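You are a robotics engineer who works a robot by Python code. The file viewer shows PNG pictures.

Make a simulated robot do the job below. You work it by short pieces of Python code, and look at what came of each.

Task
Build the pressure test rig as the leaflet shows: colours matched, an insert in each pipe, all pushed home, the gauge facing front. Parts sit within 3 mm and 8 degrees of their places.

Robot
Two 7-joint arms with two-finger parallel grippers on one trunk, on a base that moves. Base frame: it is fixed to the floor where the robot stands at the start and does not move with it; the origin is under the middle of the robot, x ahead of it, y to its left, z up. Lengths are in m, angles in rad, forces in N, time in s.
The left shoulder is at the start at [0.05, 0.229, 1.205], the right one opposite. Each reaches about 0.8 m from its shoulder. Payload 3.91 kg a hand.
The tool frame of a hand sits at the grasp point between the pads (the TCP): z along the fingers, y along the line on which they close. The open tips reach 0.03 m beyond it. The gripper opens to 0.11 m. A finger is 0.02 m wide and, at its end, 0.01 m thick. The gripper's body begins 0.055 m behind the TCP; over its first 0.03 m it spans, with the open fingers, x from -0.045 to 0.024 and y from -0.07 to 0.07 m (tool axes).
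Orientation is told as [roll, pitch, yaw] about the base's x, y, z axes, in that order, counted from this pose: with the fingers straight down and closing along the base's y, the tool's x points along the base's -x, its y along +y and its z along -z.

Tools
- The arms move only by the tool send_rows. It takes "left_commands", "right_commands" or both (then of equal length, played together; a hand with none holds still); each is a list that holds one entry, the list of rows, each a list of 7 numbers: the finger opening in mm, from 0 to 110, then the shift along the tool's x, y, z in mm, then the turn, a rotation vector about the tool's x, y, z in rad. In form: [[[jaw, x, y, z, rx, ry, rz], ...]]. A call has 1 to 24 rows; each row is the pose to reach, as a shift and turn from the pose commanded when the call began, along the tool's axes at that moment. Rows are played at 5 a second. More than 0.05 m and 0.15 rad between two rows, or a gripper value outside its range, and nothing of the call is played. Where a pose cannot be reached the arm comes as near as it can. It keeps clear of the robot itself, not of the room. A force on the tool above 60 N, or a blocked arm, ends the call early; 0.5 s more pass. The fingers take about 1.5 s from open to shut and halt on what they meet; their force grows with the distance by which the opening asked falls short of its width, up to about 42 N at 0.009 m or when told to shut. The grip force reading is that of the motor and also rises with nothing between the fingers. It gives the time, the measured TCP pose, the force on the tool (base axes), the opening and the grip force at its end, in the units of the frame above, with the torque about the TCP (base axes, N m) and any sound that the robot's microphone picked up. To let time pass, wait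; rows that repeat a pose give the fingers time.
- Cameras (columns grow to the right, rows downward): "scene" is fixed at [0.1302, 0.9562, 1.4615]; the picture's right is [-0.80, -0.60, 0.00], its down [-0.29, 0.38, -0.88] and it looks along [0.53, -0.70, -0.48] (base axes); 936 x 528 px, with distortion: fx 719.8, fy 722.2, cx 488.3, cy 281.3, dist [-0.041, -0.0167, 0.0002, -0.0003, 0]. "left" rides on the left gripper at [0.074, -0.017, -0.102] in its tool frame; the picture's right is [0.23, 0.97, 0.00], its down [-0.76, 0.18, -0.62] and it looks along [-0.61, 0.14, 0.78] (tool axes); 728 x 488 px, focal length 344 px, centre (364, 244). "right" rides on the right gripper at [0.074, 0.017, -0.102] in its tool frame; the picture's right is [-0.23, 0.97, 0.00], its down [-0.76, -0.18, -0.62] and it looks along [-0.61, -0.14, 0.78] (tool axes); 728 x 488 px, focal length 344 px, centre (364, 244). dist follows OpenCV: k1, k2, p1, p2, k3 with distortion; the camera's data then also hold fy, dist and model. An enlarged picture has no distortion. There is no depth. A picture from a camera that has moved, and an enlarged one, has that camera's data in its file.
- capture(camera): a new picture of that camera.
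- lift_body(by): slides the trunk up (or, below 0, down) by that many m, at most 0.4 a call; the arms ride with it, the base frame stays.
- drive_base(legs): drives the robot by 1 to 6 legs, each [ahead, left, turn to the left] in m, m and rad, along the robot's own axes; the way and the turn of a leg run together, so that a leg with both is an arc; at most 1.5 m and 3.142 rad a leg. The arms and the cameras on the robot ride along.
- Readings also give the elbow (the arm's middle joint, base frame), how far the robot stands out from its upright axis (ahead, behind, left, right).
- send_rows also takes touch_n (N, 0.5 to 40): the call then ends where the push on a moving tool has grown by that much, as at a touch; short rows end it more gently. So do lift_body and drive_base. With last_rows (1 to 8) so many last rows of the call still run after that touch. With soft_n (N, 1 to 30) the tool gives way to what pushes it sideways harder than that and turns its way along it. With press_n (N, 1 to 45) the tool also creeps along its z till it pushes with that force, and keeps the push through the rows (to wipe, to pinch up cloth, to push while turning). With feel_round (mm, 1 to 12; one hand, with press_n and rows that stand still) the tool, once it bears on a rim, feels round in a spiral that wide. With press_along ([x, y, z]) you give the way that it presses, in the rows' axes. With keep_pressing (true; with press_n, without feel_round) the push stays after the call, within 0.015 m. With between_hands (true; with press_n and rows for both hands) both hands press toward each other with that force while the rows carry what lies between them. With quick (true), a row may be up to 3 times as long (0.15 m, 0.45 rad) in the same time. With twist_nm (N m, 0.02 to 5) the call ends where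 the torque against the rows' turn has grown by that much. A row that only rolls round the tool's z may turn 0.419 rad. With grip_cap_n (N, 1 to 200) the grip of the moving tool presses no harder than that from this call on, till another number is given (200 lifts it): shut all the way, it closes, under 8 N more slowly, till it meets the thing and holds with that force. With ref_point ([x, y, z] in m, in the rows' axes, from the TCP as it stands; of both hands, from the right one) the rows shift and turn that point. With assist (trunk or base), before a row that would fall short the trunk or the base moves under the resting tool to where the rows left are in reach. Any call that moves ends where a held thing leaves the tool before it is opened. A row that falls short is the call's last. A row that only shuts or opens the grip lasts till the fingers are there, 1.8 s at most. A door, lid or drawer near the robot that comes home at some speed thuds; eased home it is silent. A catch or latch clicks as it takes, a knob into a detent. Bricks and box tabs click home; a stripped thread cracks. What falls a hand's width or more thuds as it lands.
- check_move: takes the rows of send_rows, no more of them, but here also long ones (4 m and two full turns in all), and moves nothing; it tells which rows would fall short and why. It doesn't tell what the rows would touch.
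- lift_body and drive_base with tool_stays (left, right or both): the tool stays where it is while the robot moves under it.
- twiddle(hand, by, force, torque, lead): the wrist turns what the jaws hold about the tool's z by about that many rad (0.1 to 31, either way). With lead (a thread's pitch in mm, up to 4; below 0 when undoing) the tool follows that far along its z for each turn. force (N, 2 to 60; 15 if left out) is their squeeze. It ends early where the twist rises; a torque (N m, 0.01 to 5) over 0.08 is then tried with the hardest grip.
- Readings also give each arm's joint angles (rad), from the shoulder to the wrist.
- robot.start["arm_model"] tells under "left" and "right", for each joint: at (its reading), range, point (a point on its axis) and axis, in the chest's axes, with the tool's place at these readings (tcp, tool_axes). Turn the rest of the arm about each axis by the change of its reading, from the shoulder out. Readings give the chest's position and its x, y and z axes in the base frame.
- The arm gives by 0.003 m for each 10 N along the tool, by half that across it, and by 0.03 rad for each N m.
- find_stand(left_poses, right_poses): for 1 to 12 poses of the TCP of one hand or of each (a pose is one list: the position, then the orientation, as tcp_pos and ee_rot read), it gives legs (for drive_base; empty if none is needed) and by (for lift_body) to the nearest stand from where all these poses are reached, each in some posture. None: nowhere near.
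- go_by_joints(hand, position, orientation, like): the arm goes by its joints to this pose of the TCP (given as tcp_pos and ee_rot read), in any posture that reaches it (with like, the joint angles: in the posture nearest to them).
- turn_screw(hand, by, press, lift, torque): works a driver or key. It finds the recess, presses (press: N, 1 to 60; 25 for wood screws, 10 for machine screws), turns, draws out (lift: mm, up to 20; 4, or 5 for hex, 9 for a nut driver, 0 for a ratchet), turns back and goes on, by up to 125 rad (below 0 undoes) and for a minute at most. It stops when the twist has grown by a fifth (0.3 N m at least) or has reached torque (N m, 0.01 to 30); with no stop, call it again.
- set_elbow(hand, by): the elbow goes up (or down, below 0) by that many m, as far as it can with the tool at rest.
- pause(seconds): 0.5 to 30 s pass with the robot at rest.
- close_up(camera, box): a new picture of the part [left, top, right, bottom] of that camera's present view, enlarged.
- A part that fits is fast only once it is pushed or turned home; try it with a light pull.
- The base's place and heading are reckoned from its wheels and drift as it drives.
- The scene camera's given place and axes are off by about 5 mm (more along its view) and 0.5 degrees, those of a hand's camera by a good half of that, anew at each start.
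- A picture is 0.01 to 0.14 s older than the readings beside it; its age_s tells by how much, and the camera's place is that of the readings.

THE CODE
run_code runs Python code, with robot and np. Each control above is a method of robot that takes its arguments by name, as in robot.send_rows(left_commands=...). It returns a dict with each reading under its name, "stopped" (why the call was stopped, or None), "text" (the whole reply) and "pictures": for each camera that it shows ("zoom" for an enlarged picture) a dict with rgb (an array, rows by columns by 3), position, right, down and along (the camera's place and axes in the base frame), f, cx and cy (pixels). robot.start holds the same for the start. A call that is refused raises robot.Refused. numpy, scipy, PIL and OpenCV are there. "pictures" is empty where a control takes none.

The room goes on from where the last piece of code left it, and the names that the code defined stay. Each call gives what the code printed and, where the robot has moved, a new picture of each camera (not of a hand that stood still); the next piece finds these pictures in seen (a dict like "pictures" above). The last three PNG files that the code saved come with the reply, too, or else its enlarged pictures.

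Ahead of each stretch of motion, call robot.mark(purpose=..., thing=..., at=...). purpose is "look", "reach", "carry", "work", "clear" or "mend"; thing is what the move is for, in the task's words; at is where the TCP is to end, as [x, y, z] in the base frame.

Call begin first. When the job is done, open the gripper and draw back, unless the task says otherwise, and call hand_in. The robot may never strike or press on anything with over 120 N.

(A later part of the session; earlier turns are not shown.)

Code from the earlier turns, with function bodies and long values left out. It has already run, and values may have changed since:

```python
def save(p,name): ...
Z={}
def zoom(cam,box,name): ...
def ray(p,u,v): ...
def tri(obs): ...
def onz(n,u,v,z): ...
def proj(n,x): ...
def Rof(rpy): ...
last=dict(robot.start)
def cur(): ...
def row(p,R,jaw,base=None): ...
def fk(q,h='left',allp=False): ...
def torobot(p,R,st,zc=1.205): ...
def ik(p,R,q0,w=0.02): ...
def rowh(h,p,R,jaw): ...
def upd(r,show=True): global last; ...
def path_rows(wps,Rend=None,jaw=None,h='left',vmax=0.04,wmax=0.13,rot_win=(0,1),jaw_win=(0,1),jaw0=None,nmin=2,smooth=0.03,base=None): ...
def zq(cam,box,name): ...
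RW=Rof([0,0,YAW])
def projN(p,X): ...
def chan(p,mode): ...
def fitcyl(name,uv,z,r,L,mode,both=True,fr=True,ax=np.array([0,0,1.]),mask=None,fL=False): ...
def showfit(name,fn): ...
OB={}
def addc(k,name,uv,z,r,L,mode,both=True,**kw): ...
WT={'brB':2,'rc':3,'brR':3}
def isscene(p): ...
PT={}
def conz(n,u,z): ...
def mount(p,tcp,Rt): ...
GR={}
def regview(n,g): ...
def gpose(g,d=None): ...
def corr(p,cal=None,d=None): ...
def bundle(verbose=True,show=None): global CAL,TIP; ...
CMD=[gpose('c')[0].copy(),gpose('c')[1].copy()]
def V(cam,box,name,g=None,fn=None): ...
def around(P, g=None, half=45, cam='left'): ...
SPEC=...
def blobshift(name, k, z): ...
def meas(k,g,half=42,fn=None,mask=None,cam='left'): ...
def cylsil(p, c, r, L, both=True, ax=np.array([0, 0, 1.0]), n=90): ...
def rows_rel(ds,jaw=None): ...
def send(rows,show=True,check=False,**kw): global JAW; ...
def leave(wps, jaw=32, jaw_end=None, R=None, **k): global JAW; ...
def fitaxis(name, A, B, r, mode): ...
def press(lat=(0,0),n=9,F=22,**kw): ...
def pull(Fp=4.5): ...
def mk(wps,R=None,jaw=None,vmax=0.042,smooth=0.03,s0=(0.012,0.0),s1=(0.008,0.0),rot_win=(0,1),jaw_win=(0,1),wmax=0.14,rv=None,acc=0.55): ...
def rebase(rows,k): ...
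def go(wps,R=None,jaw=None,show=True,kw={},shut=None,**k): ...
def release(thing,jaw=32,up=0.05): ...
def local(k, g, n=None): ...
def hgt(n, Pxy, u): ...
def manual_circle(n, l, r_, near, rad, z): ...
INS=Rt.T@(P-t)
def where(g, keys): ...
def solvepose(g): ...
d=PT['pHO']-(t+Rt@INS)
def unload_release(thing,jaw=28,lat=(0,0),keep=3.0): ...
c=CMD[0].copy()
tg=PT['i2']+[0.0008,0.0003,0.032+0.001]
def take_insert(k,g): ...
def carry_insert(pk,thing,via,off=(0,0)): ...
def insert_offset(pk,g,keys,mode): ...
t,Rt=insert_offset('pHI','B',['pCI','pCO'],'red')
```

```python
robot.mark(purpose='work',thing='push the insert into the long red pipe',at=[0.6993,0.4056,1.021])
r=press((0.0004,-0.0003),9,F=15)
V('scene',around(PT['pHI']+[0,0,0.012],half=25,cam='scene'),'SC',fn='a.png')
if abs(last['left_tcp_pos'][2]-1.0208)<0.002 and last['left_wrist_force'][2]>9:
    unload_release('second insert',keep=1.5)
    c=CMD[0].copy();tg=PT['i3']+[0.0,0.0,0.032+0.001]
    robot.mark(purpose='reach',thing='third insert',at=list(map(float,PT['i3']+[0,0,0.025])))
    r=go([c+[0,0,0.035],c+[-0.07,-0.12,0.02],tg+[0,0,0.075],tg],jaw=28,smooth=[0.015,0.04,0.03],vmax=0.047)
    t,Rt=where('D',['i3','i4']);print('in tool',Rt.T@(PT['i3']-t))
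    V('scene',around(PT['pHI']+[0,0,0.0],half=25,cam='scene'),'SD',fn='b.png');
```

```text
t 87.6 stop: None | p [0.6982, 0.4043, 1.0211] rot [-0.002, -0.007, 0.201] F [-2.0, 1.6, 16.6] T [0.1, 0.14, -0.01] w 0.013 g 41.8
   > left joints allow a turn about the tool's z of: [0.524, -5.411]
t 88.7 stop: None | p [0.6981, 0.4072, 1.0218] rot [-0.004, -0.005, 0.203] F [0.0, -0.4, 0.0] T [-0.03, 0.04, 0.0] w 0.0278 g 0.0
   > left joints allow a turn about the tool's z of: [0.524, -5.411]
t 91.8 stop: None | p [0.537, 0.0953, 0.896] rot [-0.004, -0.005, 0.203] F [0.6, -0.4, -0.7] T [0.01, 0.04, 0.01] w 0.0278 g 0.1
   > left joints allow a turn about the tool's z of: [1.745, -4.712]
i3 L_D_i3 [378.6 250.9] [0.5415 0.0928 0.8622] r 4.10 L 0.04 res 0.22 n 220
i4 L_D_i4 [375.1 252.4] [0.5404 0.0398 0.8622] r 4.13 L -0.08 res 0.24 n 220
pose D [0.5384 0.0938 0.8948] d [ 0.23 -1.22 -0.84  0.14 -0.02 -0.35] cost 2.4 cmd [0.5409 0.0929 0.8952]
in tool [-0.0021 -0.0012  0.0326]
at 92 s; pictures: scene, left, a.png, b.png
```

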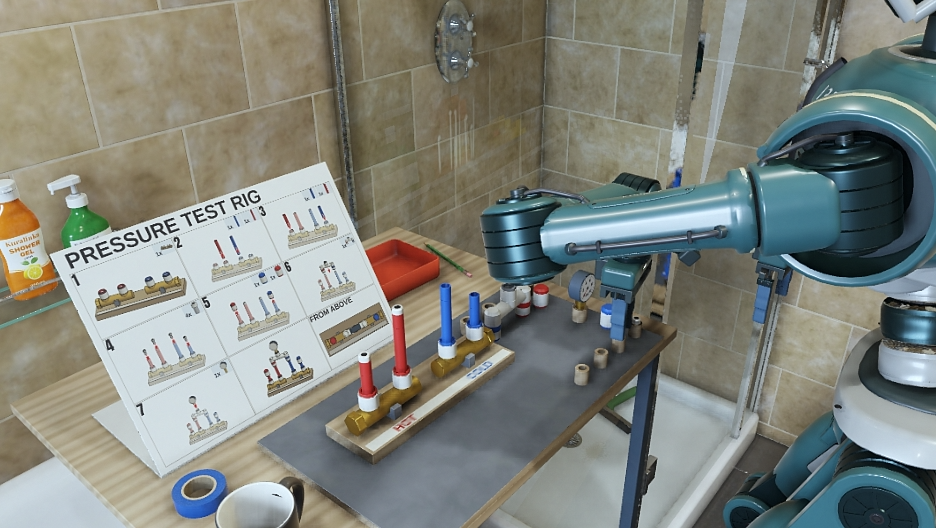

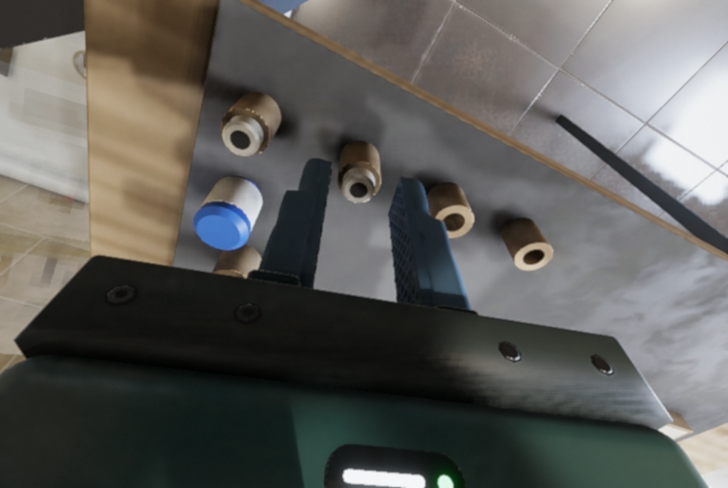

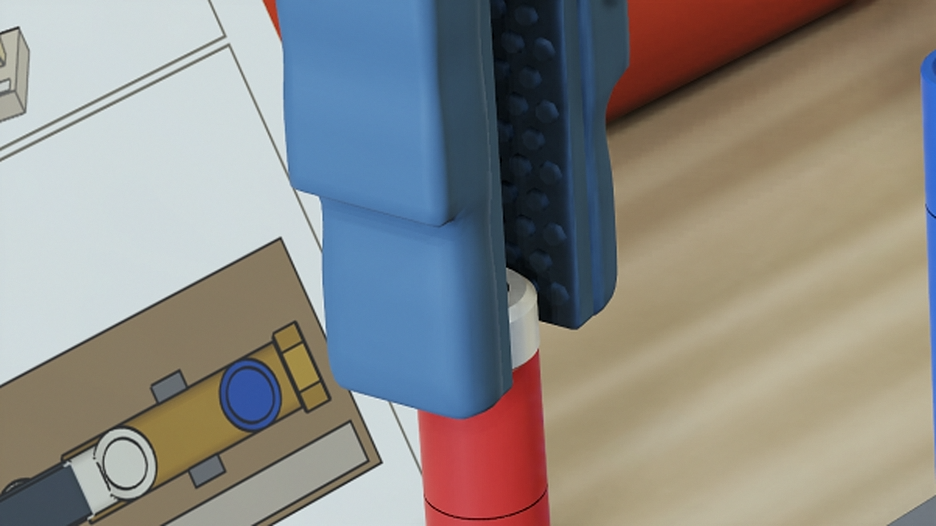

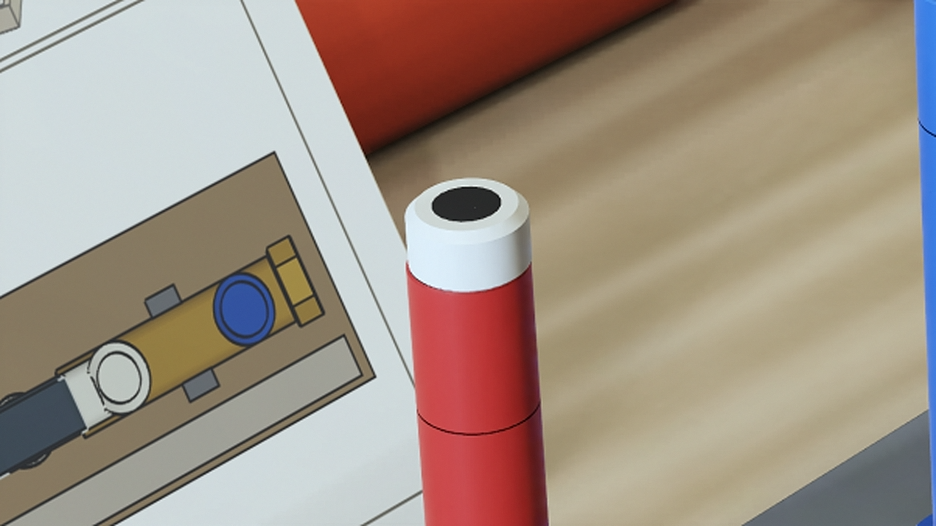

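```python
V('left',[170,160,290,270],'LD2','D')
take_insert('i3','D')
carry_insert('pCI','third insert to the long blue pipe',np.array([0.63,0.24,1.07]),(0.0,-0.0005))
PT['tHI']=PT['pHI']+[0,0,0.008];SPEC['tHI']=(0.0041,0.0001,'dark',True);PT['tHO']=PT['pHO']+[0,0,0.008];SPEC['tHO']=SPEC['tHI']
for k,n,uv in(('tHI','SD',(467,204)),('tHO','SA',(461,204))): addc(k,n,uv,PT[k][2],0.0041,0.0001,'dark')
t,Rt=insert_offset('pCI','E',['pCO'],'blue')
```

```text
d [ 2.4594 -0.8448 -7.6204]
t 92.9 stop: None | p [0.5415, 0.0945, 0.8879] rot [-0.002, -0.005, 0.201] F [-0.8, 0.9, 1.3] T [0.04, -0.01, 0.0] w 0.0134 g 41.9
   > left joints allow a turn about the tool's z of: [1.571, -4.712]
t 96.2 stop: None | p [0.6948, 0.3191, 1.0448] rot [-0.002, -0.005, 0.201] F [0.0, -0.3, -0.3] T [0.01, -0.01, 0.01] w 0.0131 g 42.0
   > left joints allow a turn about the tool's z of: [0.698, -5.236]
tHI SD [466.4 203.8] [0.693  0.4028 0.9961] r 4.11 L 0.10 res 0.25 n 220
tHO SA [461.9 204.4] [0.6957 0.4631 0.9559] r 4.13 L 0.10 res 0.26 n 220
pCO L_E_pCO [357.  252.1] [0.6966 0.2537 0.9481] r 7.48 L 20.00 res 0.02 n 130
pose E [0.6944 0.319  1.0444] d [-0.97  0.4  -0.37  0.16  0.21 -0.14] cost 1.0 cmd [0.697  0.3153 1.0435]
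top [349.0535 411.9139] 0.004092363992958117 0.24706694323885936 tool [ 0.0007 -0.0002  0.025 ]
pipe in tool [-0.0016 -0.0036  0.0564] px [313.061 267.903]
at 96 s; pictures: scene, left, a.png, b.png
```

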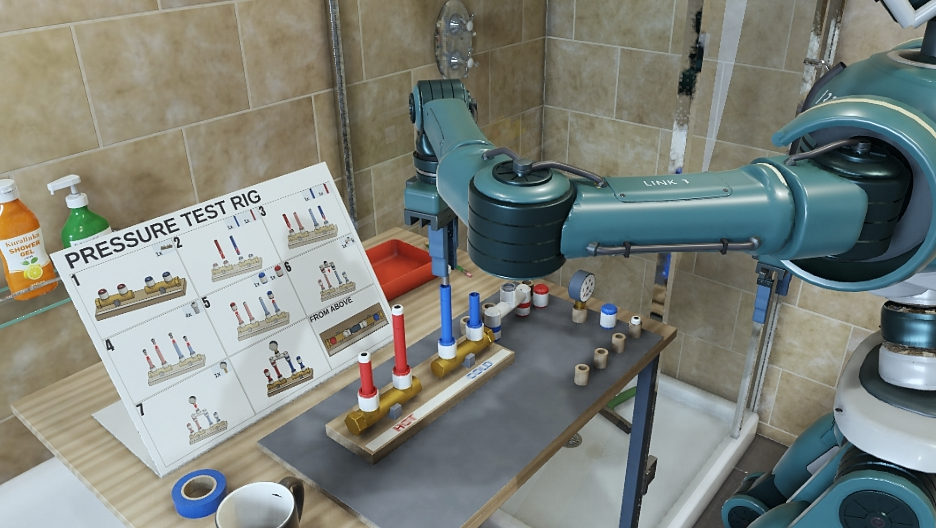

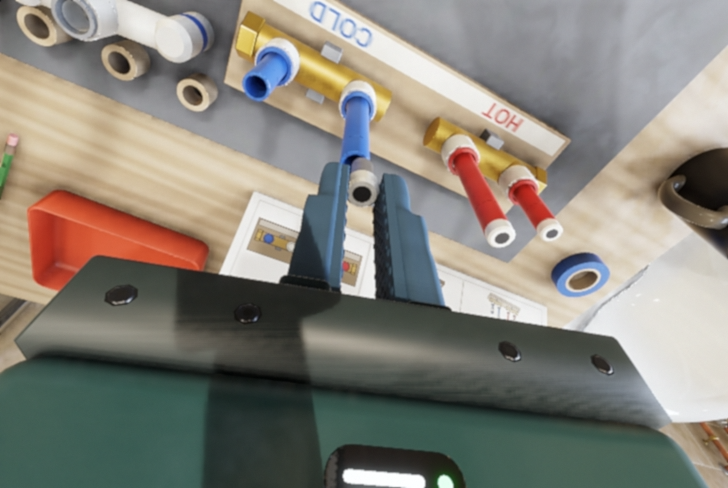

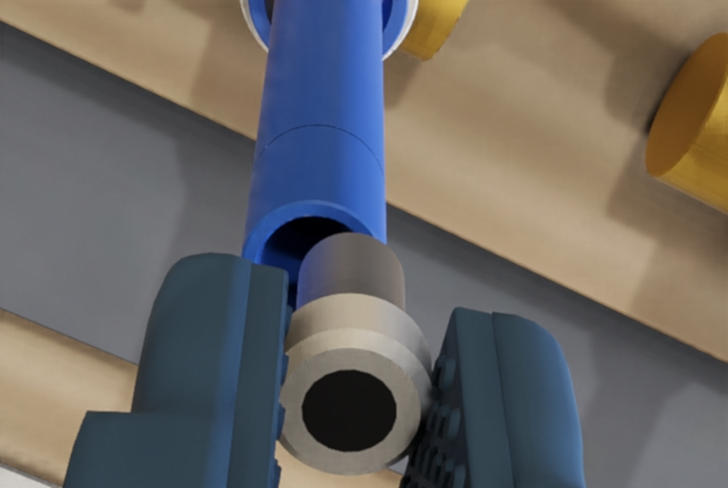

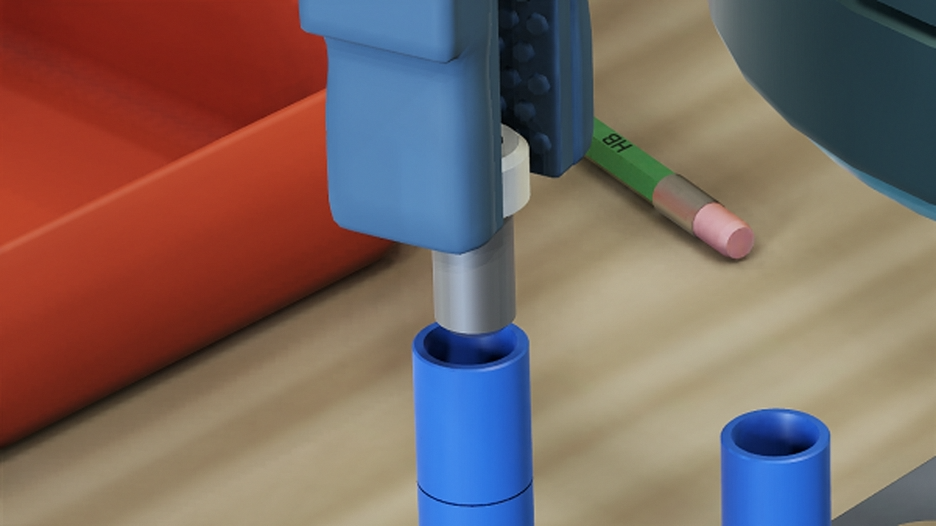

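```python
INS=np.array([0.0009,-0.0002,0.0497]);d=PT['pCI']-(t+Rt@INS);print(d*1e3)
r=send(rows_rel([[d[0]*0.5,d[1]*0.5,-0.0015],[d[0]*0.9,d[1]*0.9,-0.0035]]))
t,Rt=insert_offset('pCI','F',['pCO'],'blue');print((PT['pCI']-(t+Rt@INS))*1e3)
```

```text
[ 3.1515 -2.8154 -6.6302]
t 96.9 stop: None | p [0.6988, 0.3164, 1.0403] rot [-0.002, -0.003, 0.203] F [0.0, 1.0, -0.9] T [-0.04, 0.03, 0.04] w 0.0131 g 41.9
   > left joints allow a turn about the tool's z of: [0.698, -5.236]
pCO L_F_pCO [360.8 249.5] [0.6954 0.2537 0.9481] r 7.48 L 20.00 res 0.25 n 130
pose F [0.6981 0.3157 1.0401] d [-0.56  0.14 -0.2   0.06  0.13 -0.08] cost 0.3 cmd [0.6998 0.3127 1.04  ]
top [349.0516 411.9556] 0.004089799459059082 0.24915103685432358 tool [ 0.0007 -0.0002  0.025 ]
pipe in tool [0.0013 0.0004 0.0521] px [356.9106 269.3868]
[-0.4639  0.4852 -2.3925]
at 97 s; pictures: scene, left, a.png, b.png
```

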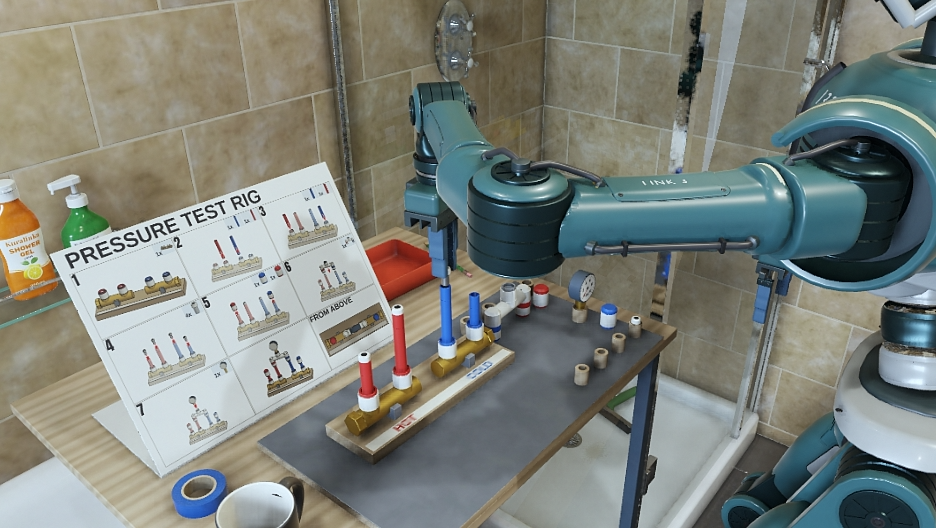

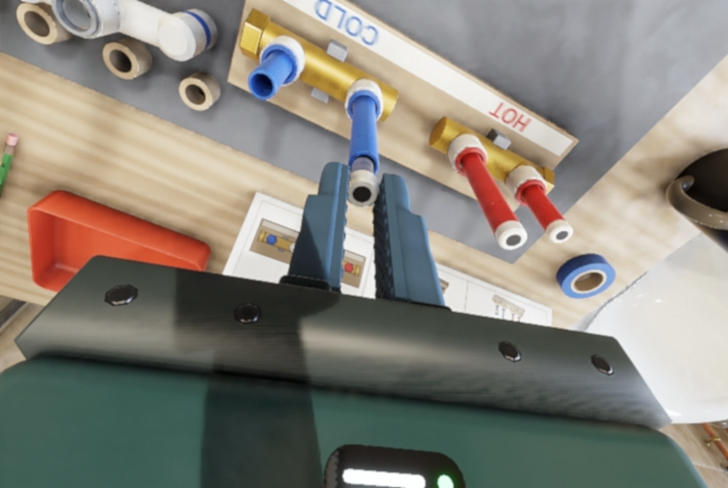

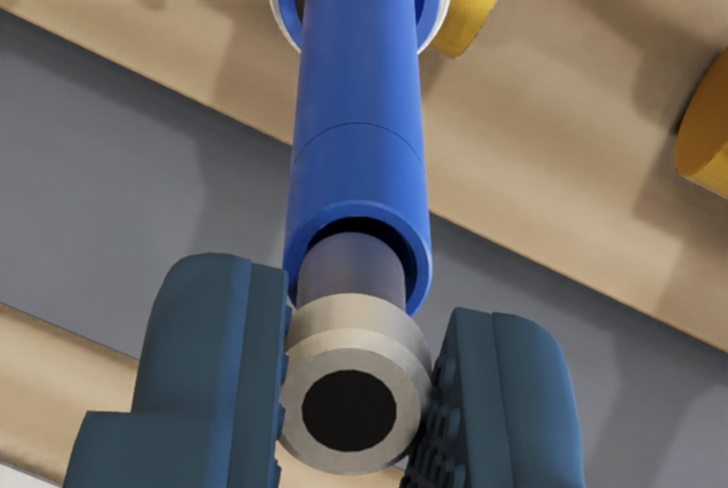

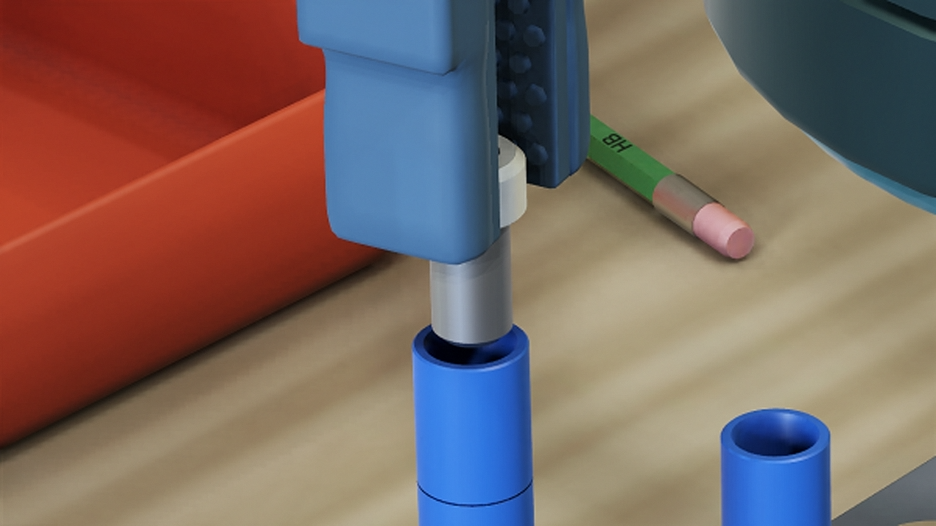

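```python
robot.mark(purpose='work',thing='push the insert into the long blue pipe',at=[0.6976,0.3162,1.021])
r=press((-0.0005,0.0006),8,F=15)
V('scene',around(PT['pCI']+[0,0,0.012],half=25,cam='scene'),'SG',fn='a.png')
if abs(last['left_tcp_pos'][2]-1.0208)<0.0022 and last['left_wrist_force'][2]>9:
    unload_release('third insert',keep=1.5);CMD[0][:2]=[0.6976,0.3158]
    c=CMD[0].copy();tg=PT['i4']+[0.0,0.0,0.032+0.001]
    robot.mark(purpose='reach',thing='fourth insert',at=list(map(float,PT['i4']+[0,0,0.025])))
    r=go([c+[0,0,0.035],c+[-0.07,-0.11,0.02],tg+[0,0,0.085],tg],jaw=28,smooth=[0.015,0.04,0.03],vmax=0.047)
    t,Rt=where('H',['i4']);print('in tool',Rt.T@(PT['i4']-t))
    V('scene',around(PT['pCI']+[0,0,0.0],half=25,cam='scene'),'SH',fn='b.png');
```

```text
t 98.7 stop: None | p [0.6968, 0.316, 1.022] rot [-0.003, -0.009, 0.201] F [-0.9, 1.8, 14.8] T [0.08, 0.13, -0.03] w 0.0131 g 41.7
   > left joints allow a turn about the tool's z of: [0.698, -5.236]
t 99.6 stop: None | p [0.6976, 0.3147, 1.0194] rot [-0.001, -0.007, 0.201] F [0.3, 0.3, -0.2] T [0.03, 0.01, 0.0] w 0.0283 g 0.0
   > left joints allow a turn about the tool's z of: [0.698, -5.236]
t 102.6 stop: None | p [0.5389, 0.0396, 0.8951] rot [-0.003, -0.004, 0.201] F [0.2, -1.3, 0.8] T [-0.01, 0.0, 0.0] w 0.0283 g 0.1
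   > left joints allow a turn about the tool's z of: [1.745, -4.538]
i4 L_H_i4 [361.6 243.7] [0.5401 0.0381 0.8622] r 4.12 L 0.07 res 0.18 n 220
pose H [0.5391 0.039  0.8961] d [-0.07  0.19  0.01  0.02  0.01  0.  ] cost 0.0 cmd [0.5396 0.0402 0.8952]
in tool [-0.0005  0.0011  0.0339]
at 103 s; pictures: scene, left, a.png, b.png
```

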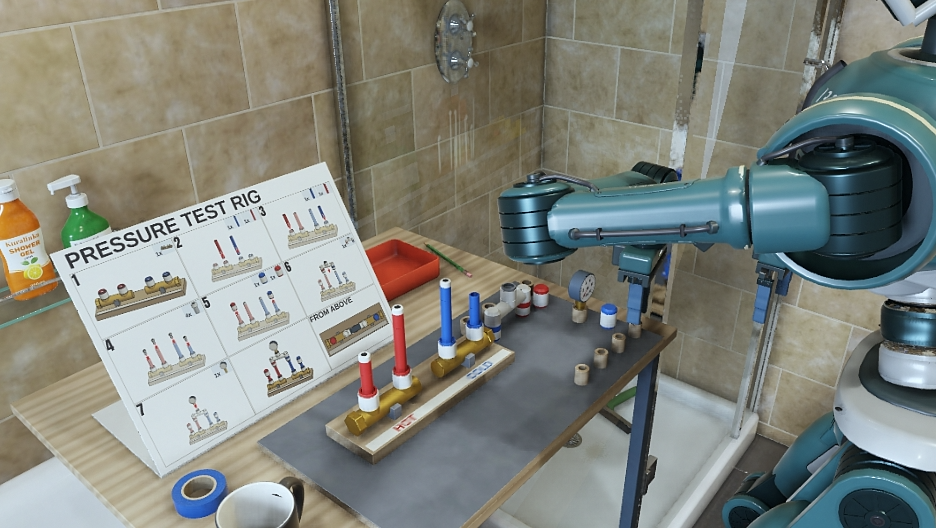

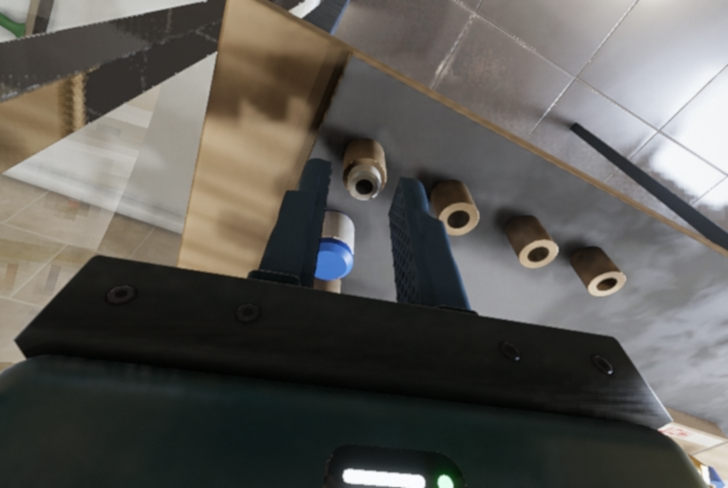

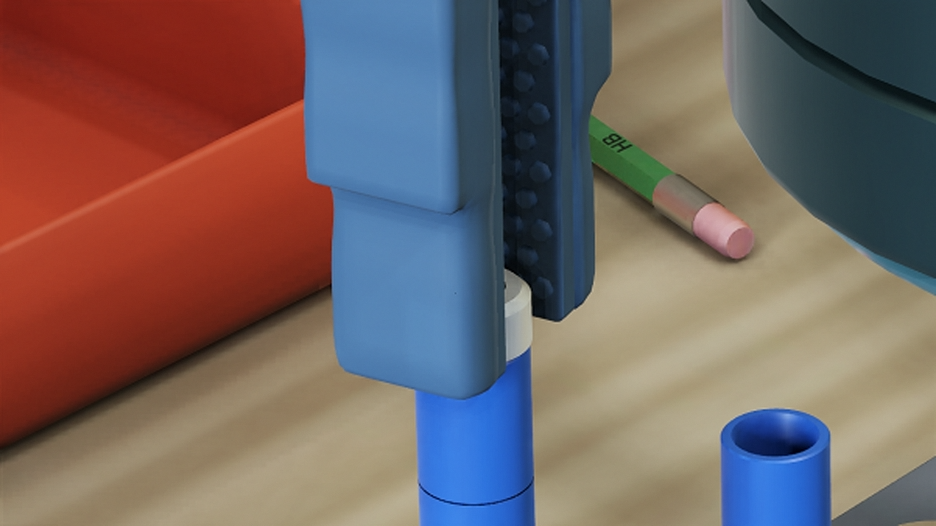

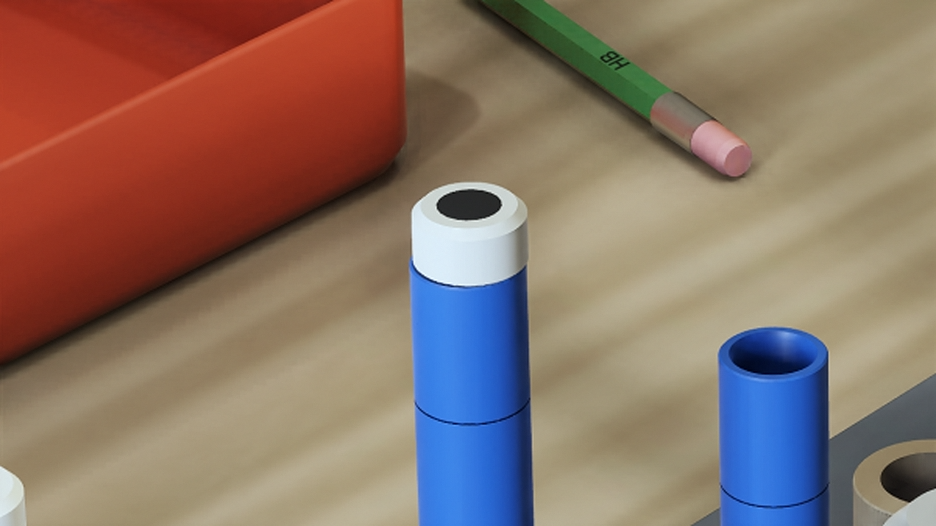

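```python
PT['tCI']=PT['pCI']+[0,0,0.008];SPEC['tCI']=SPEC['tHI'];addc('tCI','SH',(469,204),PT['tCI'][2],0.0041,0.0001,'dark')
addc('pCO','SH',(773,352),PT['pCO'][2],0.0074,0.015,'blue',both=False)
GR['H']['d'][2]-=0.0005
take_insert('i4','H')
carry_insert('pCO','fourth insert to the short blue pipe',np.array([0.63,0.18,1.03]),(0.0005,-0.001))
for k in('tCI','tHI'): meas(k,'I',45)
t,Rt=insert_offset('pCO','I',[],'blue')
```

```text
tCI SH [469.2 204.5] [0.6896 0.3125 0.996 ] r 4.11 L 0.10 res 0.23 n 220
pCO SH [773.2 354.4] [0.6868 0.2539 0.9481] r 7.45 L 15.00 res 0.25 n 128
d [ 0.451   1.1424 -8.413 ]
t 103.8 stop: None | p [0.5409, 0.0416, 0.8863] rot [-0.002, -0.004, 0.201] F [-0.1, -0.1, 1.2] T [-0.01, 0.0, -0.02] w 0.0134 g 42.1
   > left joints allow a turn about the tool's z of: [1.745, -4.712]
t 107.0 stop: None | p [0.6945, 0.255, 1.0042] rot [-0.002, -0.004, 0.201] F [0.1, 0.5, 0.4] T [0.03, -0.01, -0.03] w 0.0133 g 41.7
   > left joints allow a turn about the tool's z of: [0.873, -5.061]
tCI L_I_tCI [357.4 241.6] [0.6981 0.3139 0.996 ] r 4.15 L -0.03 res 0.24 n 220
tHI L_I_tHI [364.3 240.9] [0.7005 0.4049 0.9961] r 4.16 L -0.05 res 0.01 n 220
pose I [0.6957 0.2553 1.0049] d [ 0.27  0.86 -0.3  -0.05 -0.   -0.91] cost 1.6 cmd [0.6958 0.2549 1.0036]
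top [350.3543 414.5315] 0.004165597174157521 0.23764860609872154 tool [0.0005 0.     0.025 ]
pipe in tool [0.0005 0.0008 0.0568] px [359.6214 256.536 ]
at 107 s; pictures: scene, left, a.png, b.png
```

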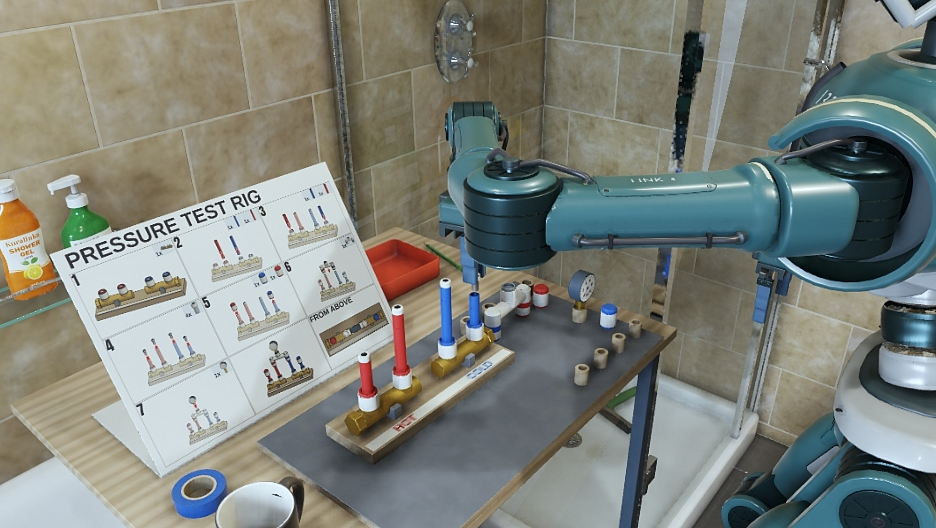

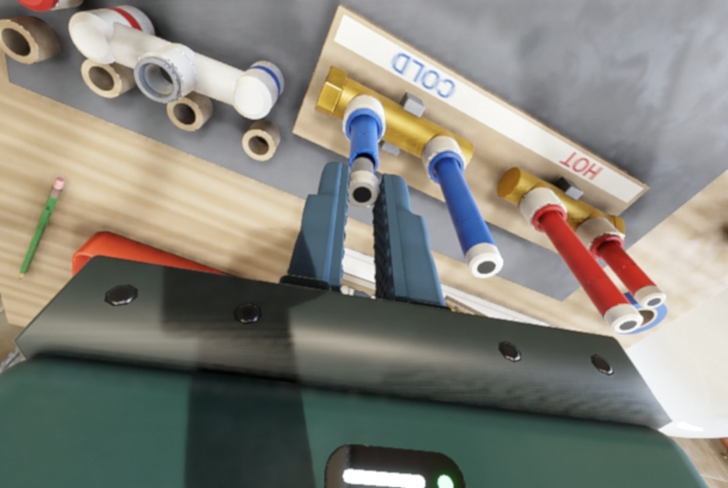

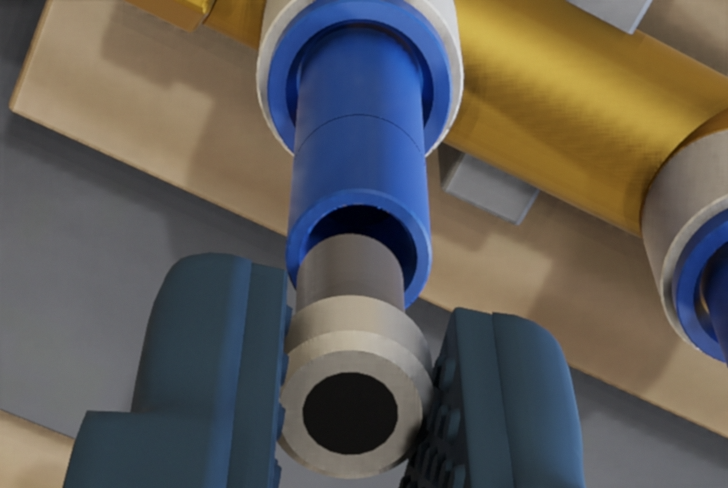

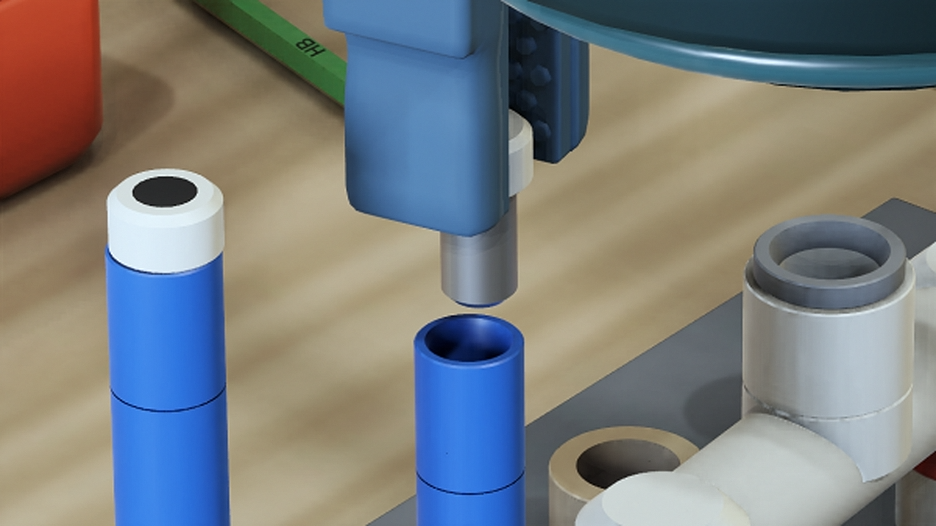

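```python
robot.mark(purpose='work',thing='push the insert into the short blue pipe',at=[0.6962,0.2562,0.981])
r=press((0.0009,0.001),9,F=15)
V('scene',around(PT['pCO']+[0,0,0.012],half=25,cam='scene'),'SJ',fn='a.png')
save(Z['LA2'],'b.png');save(Z['LD2'],'c.png')
```

```text
t 109.1 stop: None | p [0.6964, 0.2565, 0.9799] rot [0.001, -0.005, 0.199] F [-1.4, 1.5, 14.3] T [0.14, 0.15, 0.01] w 0.0133 g 41.8
   > left joints allow a turn about the tool's z of: [0.873, -5.061]
at 109 s; pictures: scene, left, a.png, b.png, c.png
```

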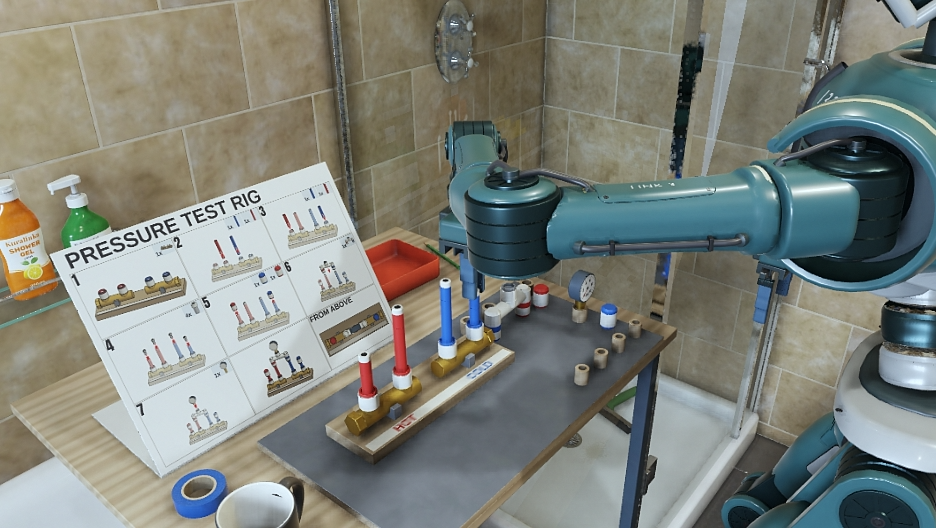

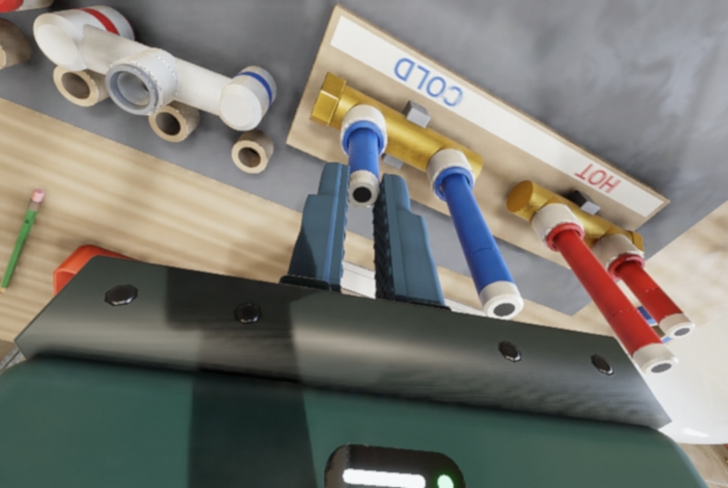

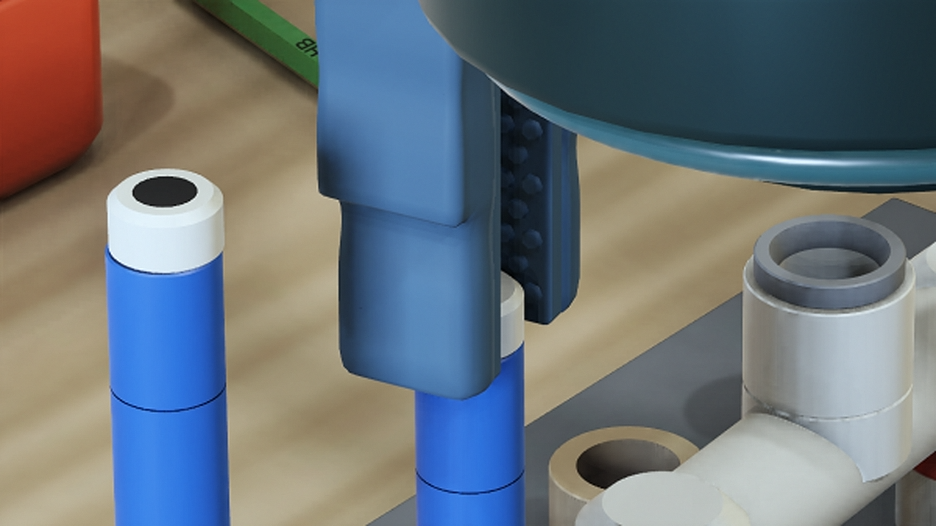

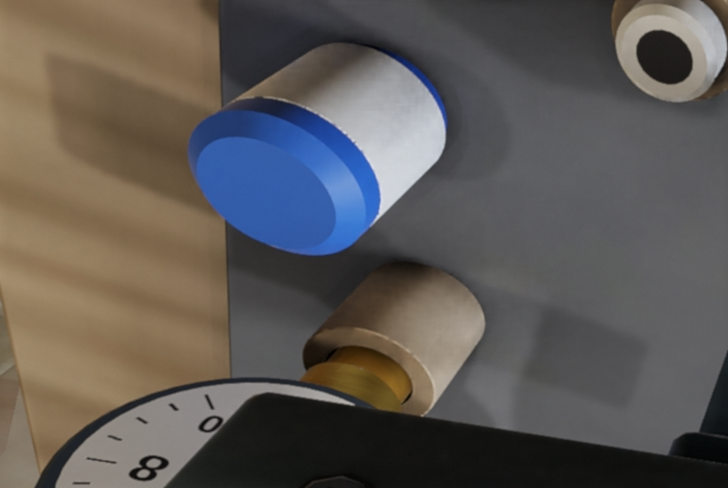

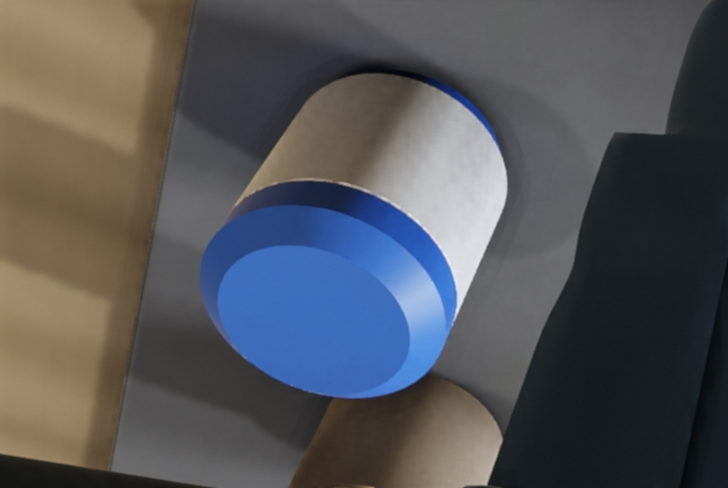

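```python
OB['bc']={'LA2':np.array([265.5,192.]),'LD2':np.array([313.5,317.5]),'p3':np.array([602,327.])};WT['bc']=2
PT['bc'],e=tri([(corr(Z[n]),*u) for n,u in OB['bc'].items()]);print(PT['bc'],e)
# gauge holder: rim centre
gh,e=tri([(corr(Z['LA2']),369,375),(corr(Z['p3']),399,331)]);print('holder rim',gh,e)
print('hub',tri([(corr(Z['p3']),450,196),(Z['r1'],253,358)]))
for x in(0.617,0.62,0.623):
    o,d=ray(corr(Z['p3']),450,196);print('hub on x',o+d*(x-o[0])/d[0])
print('top z',hgt('p3',gh[:2],(440,82)),hgt('p3',gh[:2],(410,190)))
save(Z['Ls2'],'a.png')
```

```text
[0.588  0.0406 0.8654] [np.float64(0.4), np.float64(0.4), np.float64(0.5)]
holder rim [0.6354 0.0515 0.8529] [np.float64(0.2), np.float64(0.2)]
hub (array([0.6217, 0.0544, 0.8936]), [np.float64(1.6), np.float64(1.6)])
hub on x [0.617  0.0653 0.9014]
hub on x [0.62   0.0598 0.8979]
hub on x [0.623  0.0542 0.8945]
top z 0.9193342430154035 0.890664726491398
at 109 s; pictures: a.png
```

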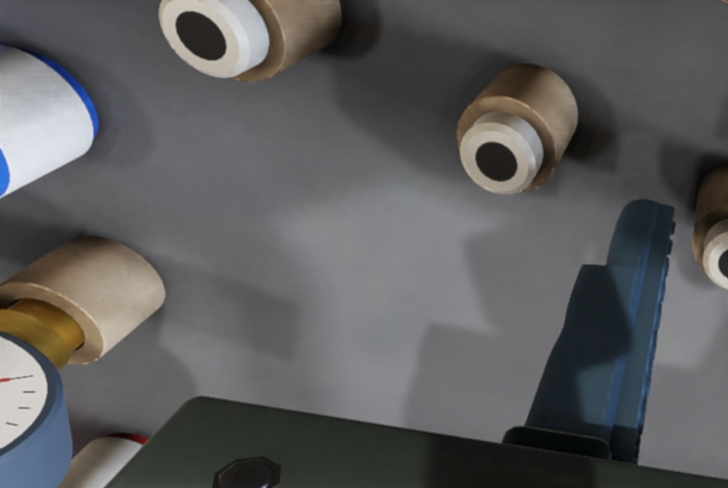

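```python
unload_release('fourth insert',keep=1.5);CMD[0][:2]=[0.6964,0.256]
c=CMD[0].copy();tg=PT['bc']+[0.0005,0.0005,0.012]
robot.mark(purpose='reach',thing='blue cap',at=list(map(float,tg)))
r=go([c+[0,0,0.04],tg+[0,0,0.105],tg],jaw=42,smooth=[0.02,0.04],vmax=0.045,jaw_win=(0.15,0.7))
V('left',[300,130,430,250],'LK1','K','a.png');V('scene',around(PT['pCO']+[0,0,0.0],half=25,cam='scene'),'SK',fn='b.png');
```

```text
t 110.0 stop: None | p [0.6965, 0.2565, 0.9797] rot [0.001, -0.003, 0.199] F [-0.4, 0.3, 0.8] T [0.02, -0.01, -0.02] w 0.0286 g 0.1
   > left joints allow a turn about the tool's z of: [0.873, -5.061]
t 112.6 stop: None | p [0.5882, 0.0401, 0.8759] rot [0.002, -0.003, 0.199] F [0.9, 0.6, 0.5] T [-0.01, -0.01, 0.0] w 0.0423 g 0.1
   > left joints allow a turn about the tool's z of: [1.571, -4.887]
at 113 s; pictures: scene, left, a.png, b.png
```

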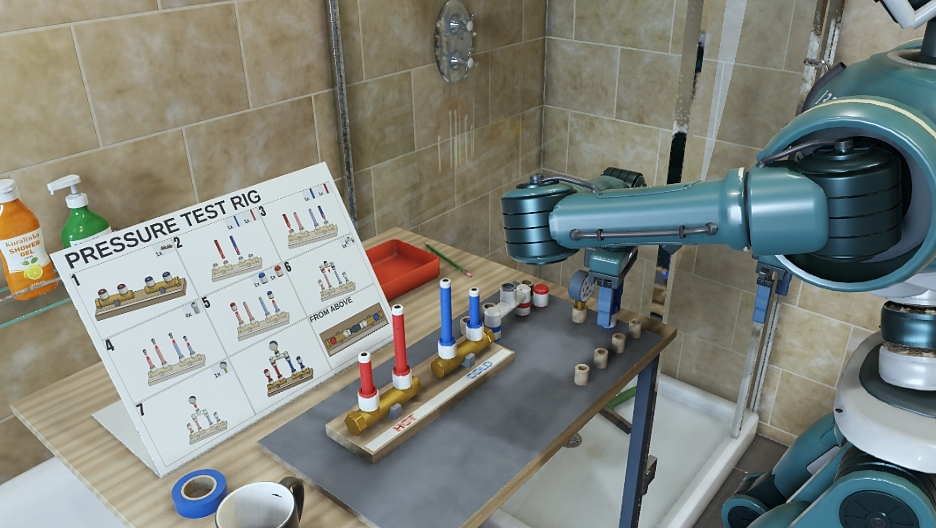

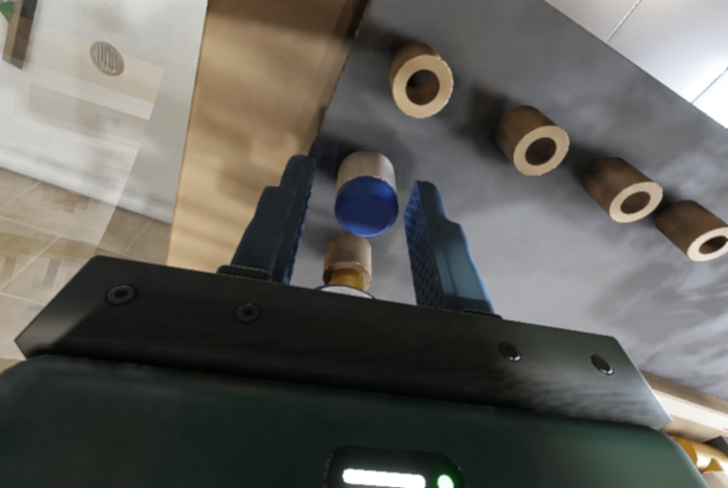

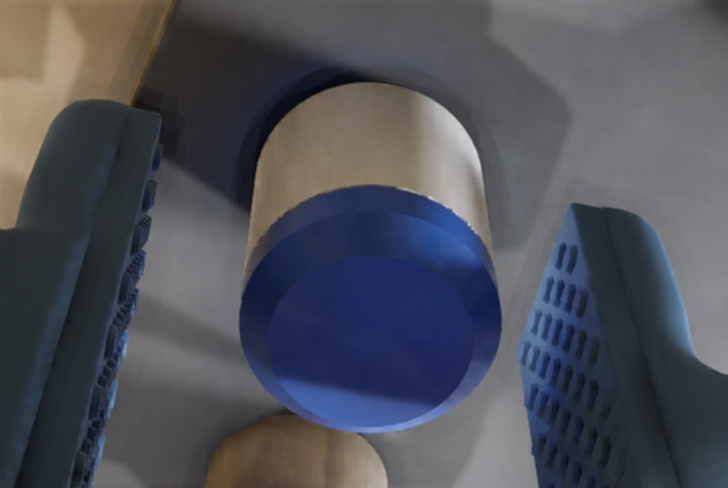

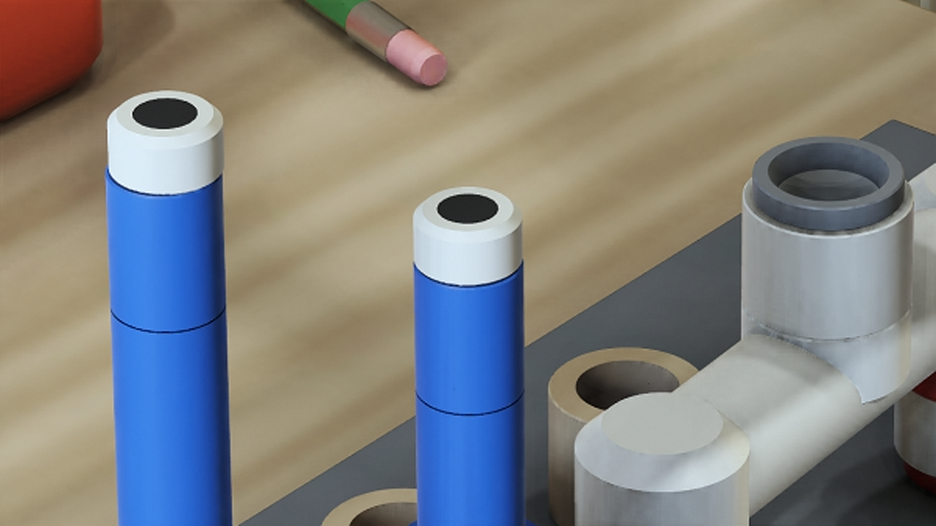

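```python
PT['tCO']=PT['pCO']+[0,0,0.008];SPEC['tCO']=SPEC['tHI'];addc('tCO','SK',(468,208),PT['tCO'][2],0.0041,0.0001,'dark')
t,Rt=gpose('K');Pc=conz('LK1',(371,341),0.8654);v=Rt.T@(Pc-t);print('cap in tool',v)
r=send([[34.,0,float(v[1]*1e3),0,0,0,0],[0.,0,float(v[1]*1e3),0,0,0,0]])
V('left',[300,130,430,250],'LL1','L','c.png')
tg=PT['pCO']+[0,0,0.008+0.007+0.047]-RW@np.array([v[0],0,0])
robot.mark(purpose='carry',thing='blue cap to the short blue pipe',at=list(map(float,tg-[0,0,0.035])))
c=CMD[0].copy()
r=go([c+[0,0,0.11],tg+[0,0,0.045],tg],vmax=0.045,smooth=[0.05,0.02],s0=(0.012,0.0),s1=(0.006,0.004),acc=0.6)
t,Rt=where('M',['tCI','tHI'])
V('left',[300,100,430,250],'LM1','M','a.png');V('scene',around(PT['pCO']+[0,0,0.02],half=25,cam='scene'),'SM',fn='b.png');
```

```text
tCO SK [467.7 208.4] [0.6875 0.2531 0.9561] r 4.11 L 0.10 res 0.25 n 220
cap in tool [0.0002 0.002  0.0116]
t 113.3 stop: None | p [0.5863, 0.0423, 0.877] rot [0.001, -0.003, 0.198] F [0.3, -0.8, 0.5] T [-0.03, 0.0, 0.01] w 0.0247 g 42.0
   > left joints allow a turn about the tool's z of: [1.571, -4.887]
t 116.1 stop: None | p [0.695, 0.255, 1.0118] rot [0.002, -0.003, 0.198] F [0.5, -0.3, -0.8] T [0.0, -0.02, 0.01] w 0.0246 g 42.1
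   > left joints allow a turn about the tool's z of: [0.873, -5.061]
tCI L_M_tCI [363.7 249.4] [0.6974 0.3146 0.996 ] r 4.15 L -0.06 res 0.05 n 220
tHI L_M_tHI [371.4 251.2] [0.6999 0.4058 0.9961] r 4.15 L -0.04 res 0.11 n 220
pose M [0.6956 0.2556 1.0104] d [ 0.23  0.52 -1.26 -0.58  0.01 -0.57] cost 2.0 cmd [0.6955 0.2559 1.0101]
at 116 s; pictures: scene, left, c.png, a.png, b.png
```

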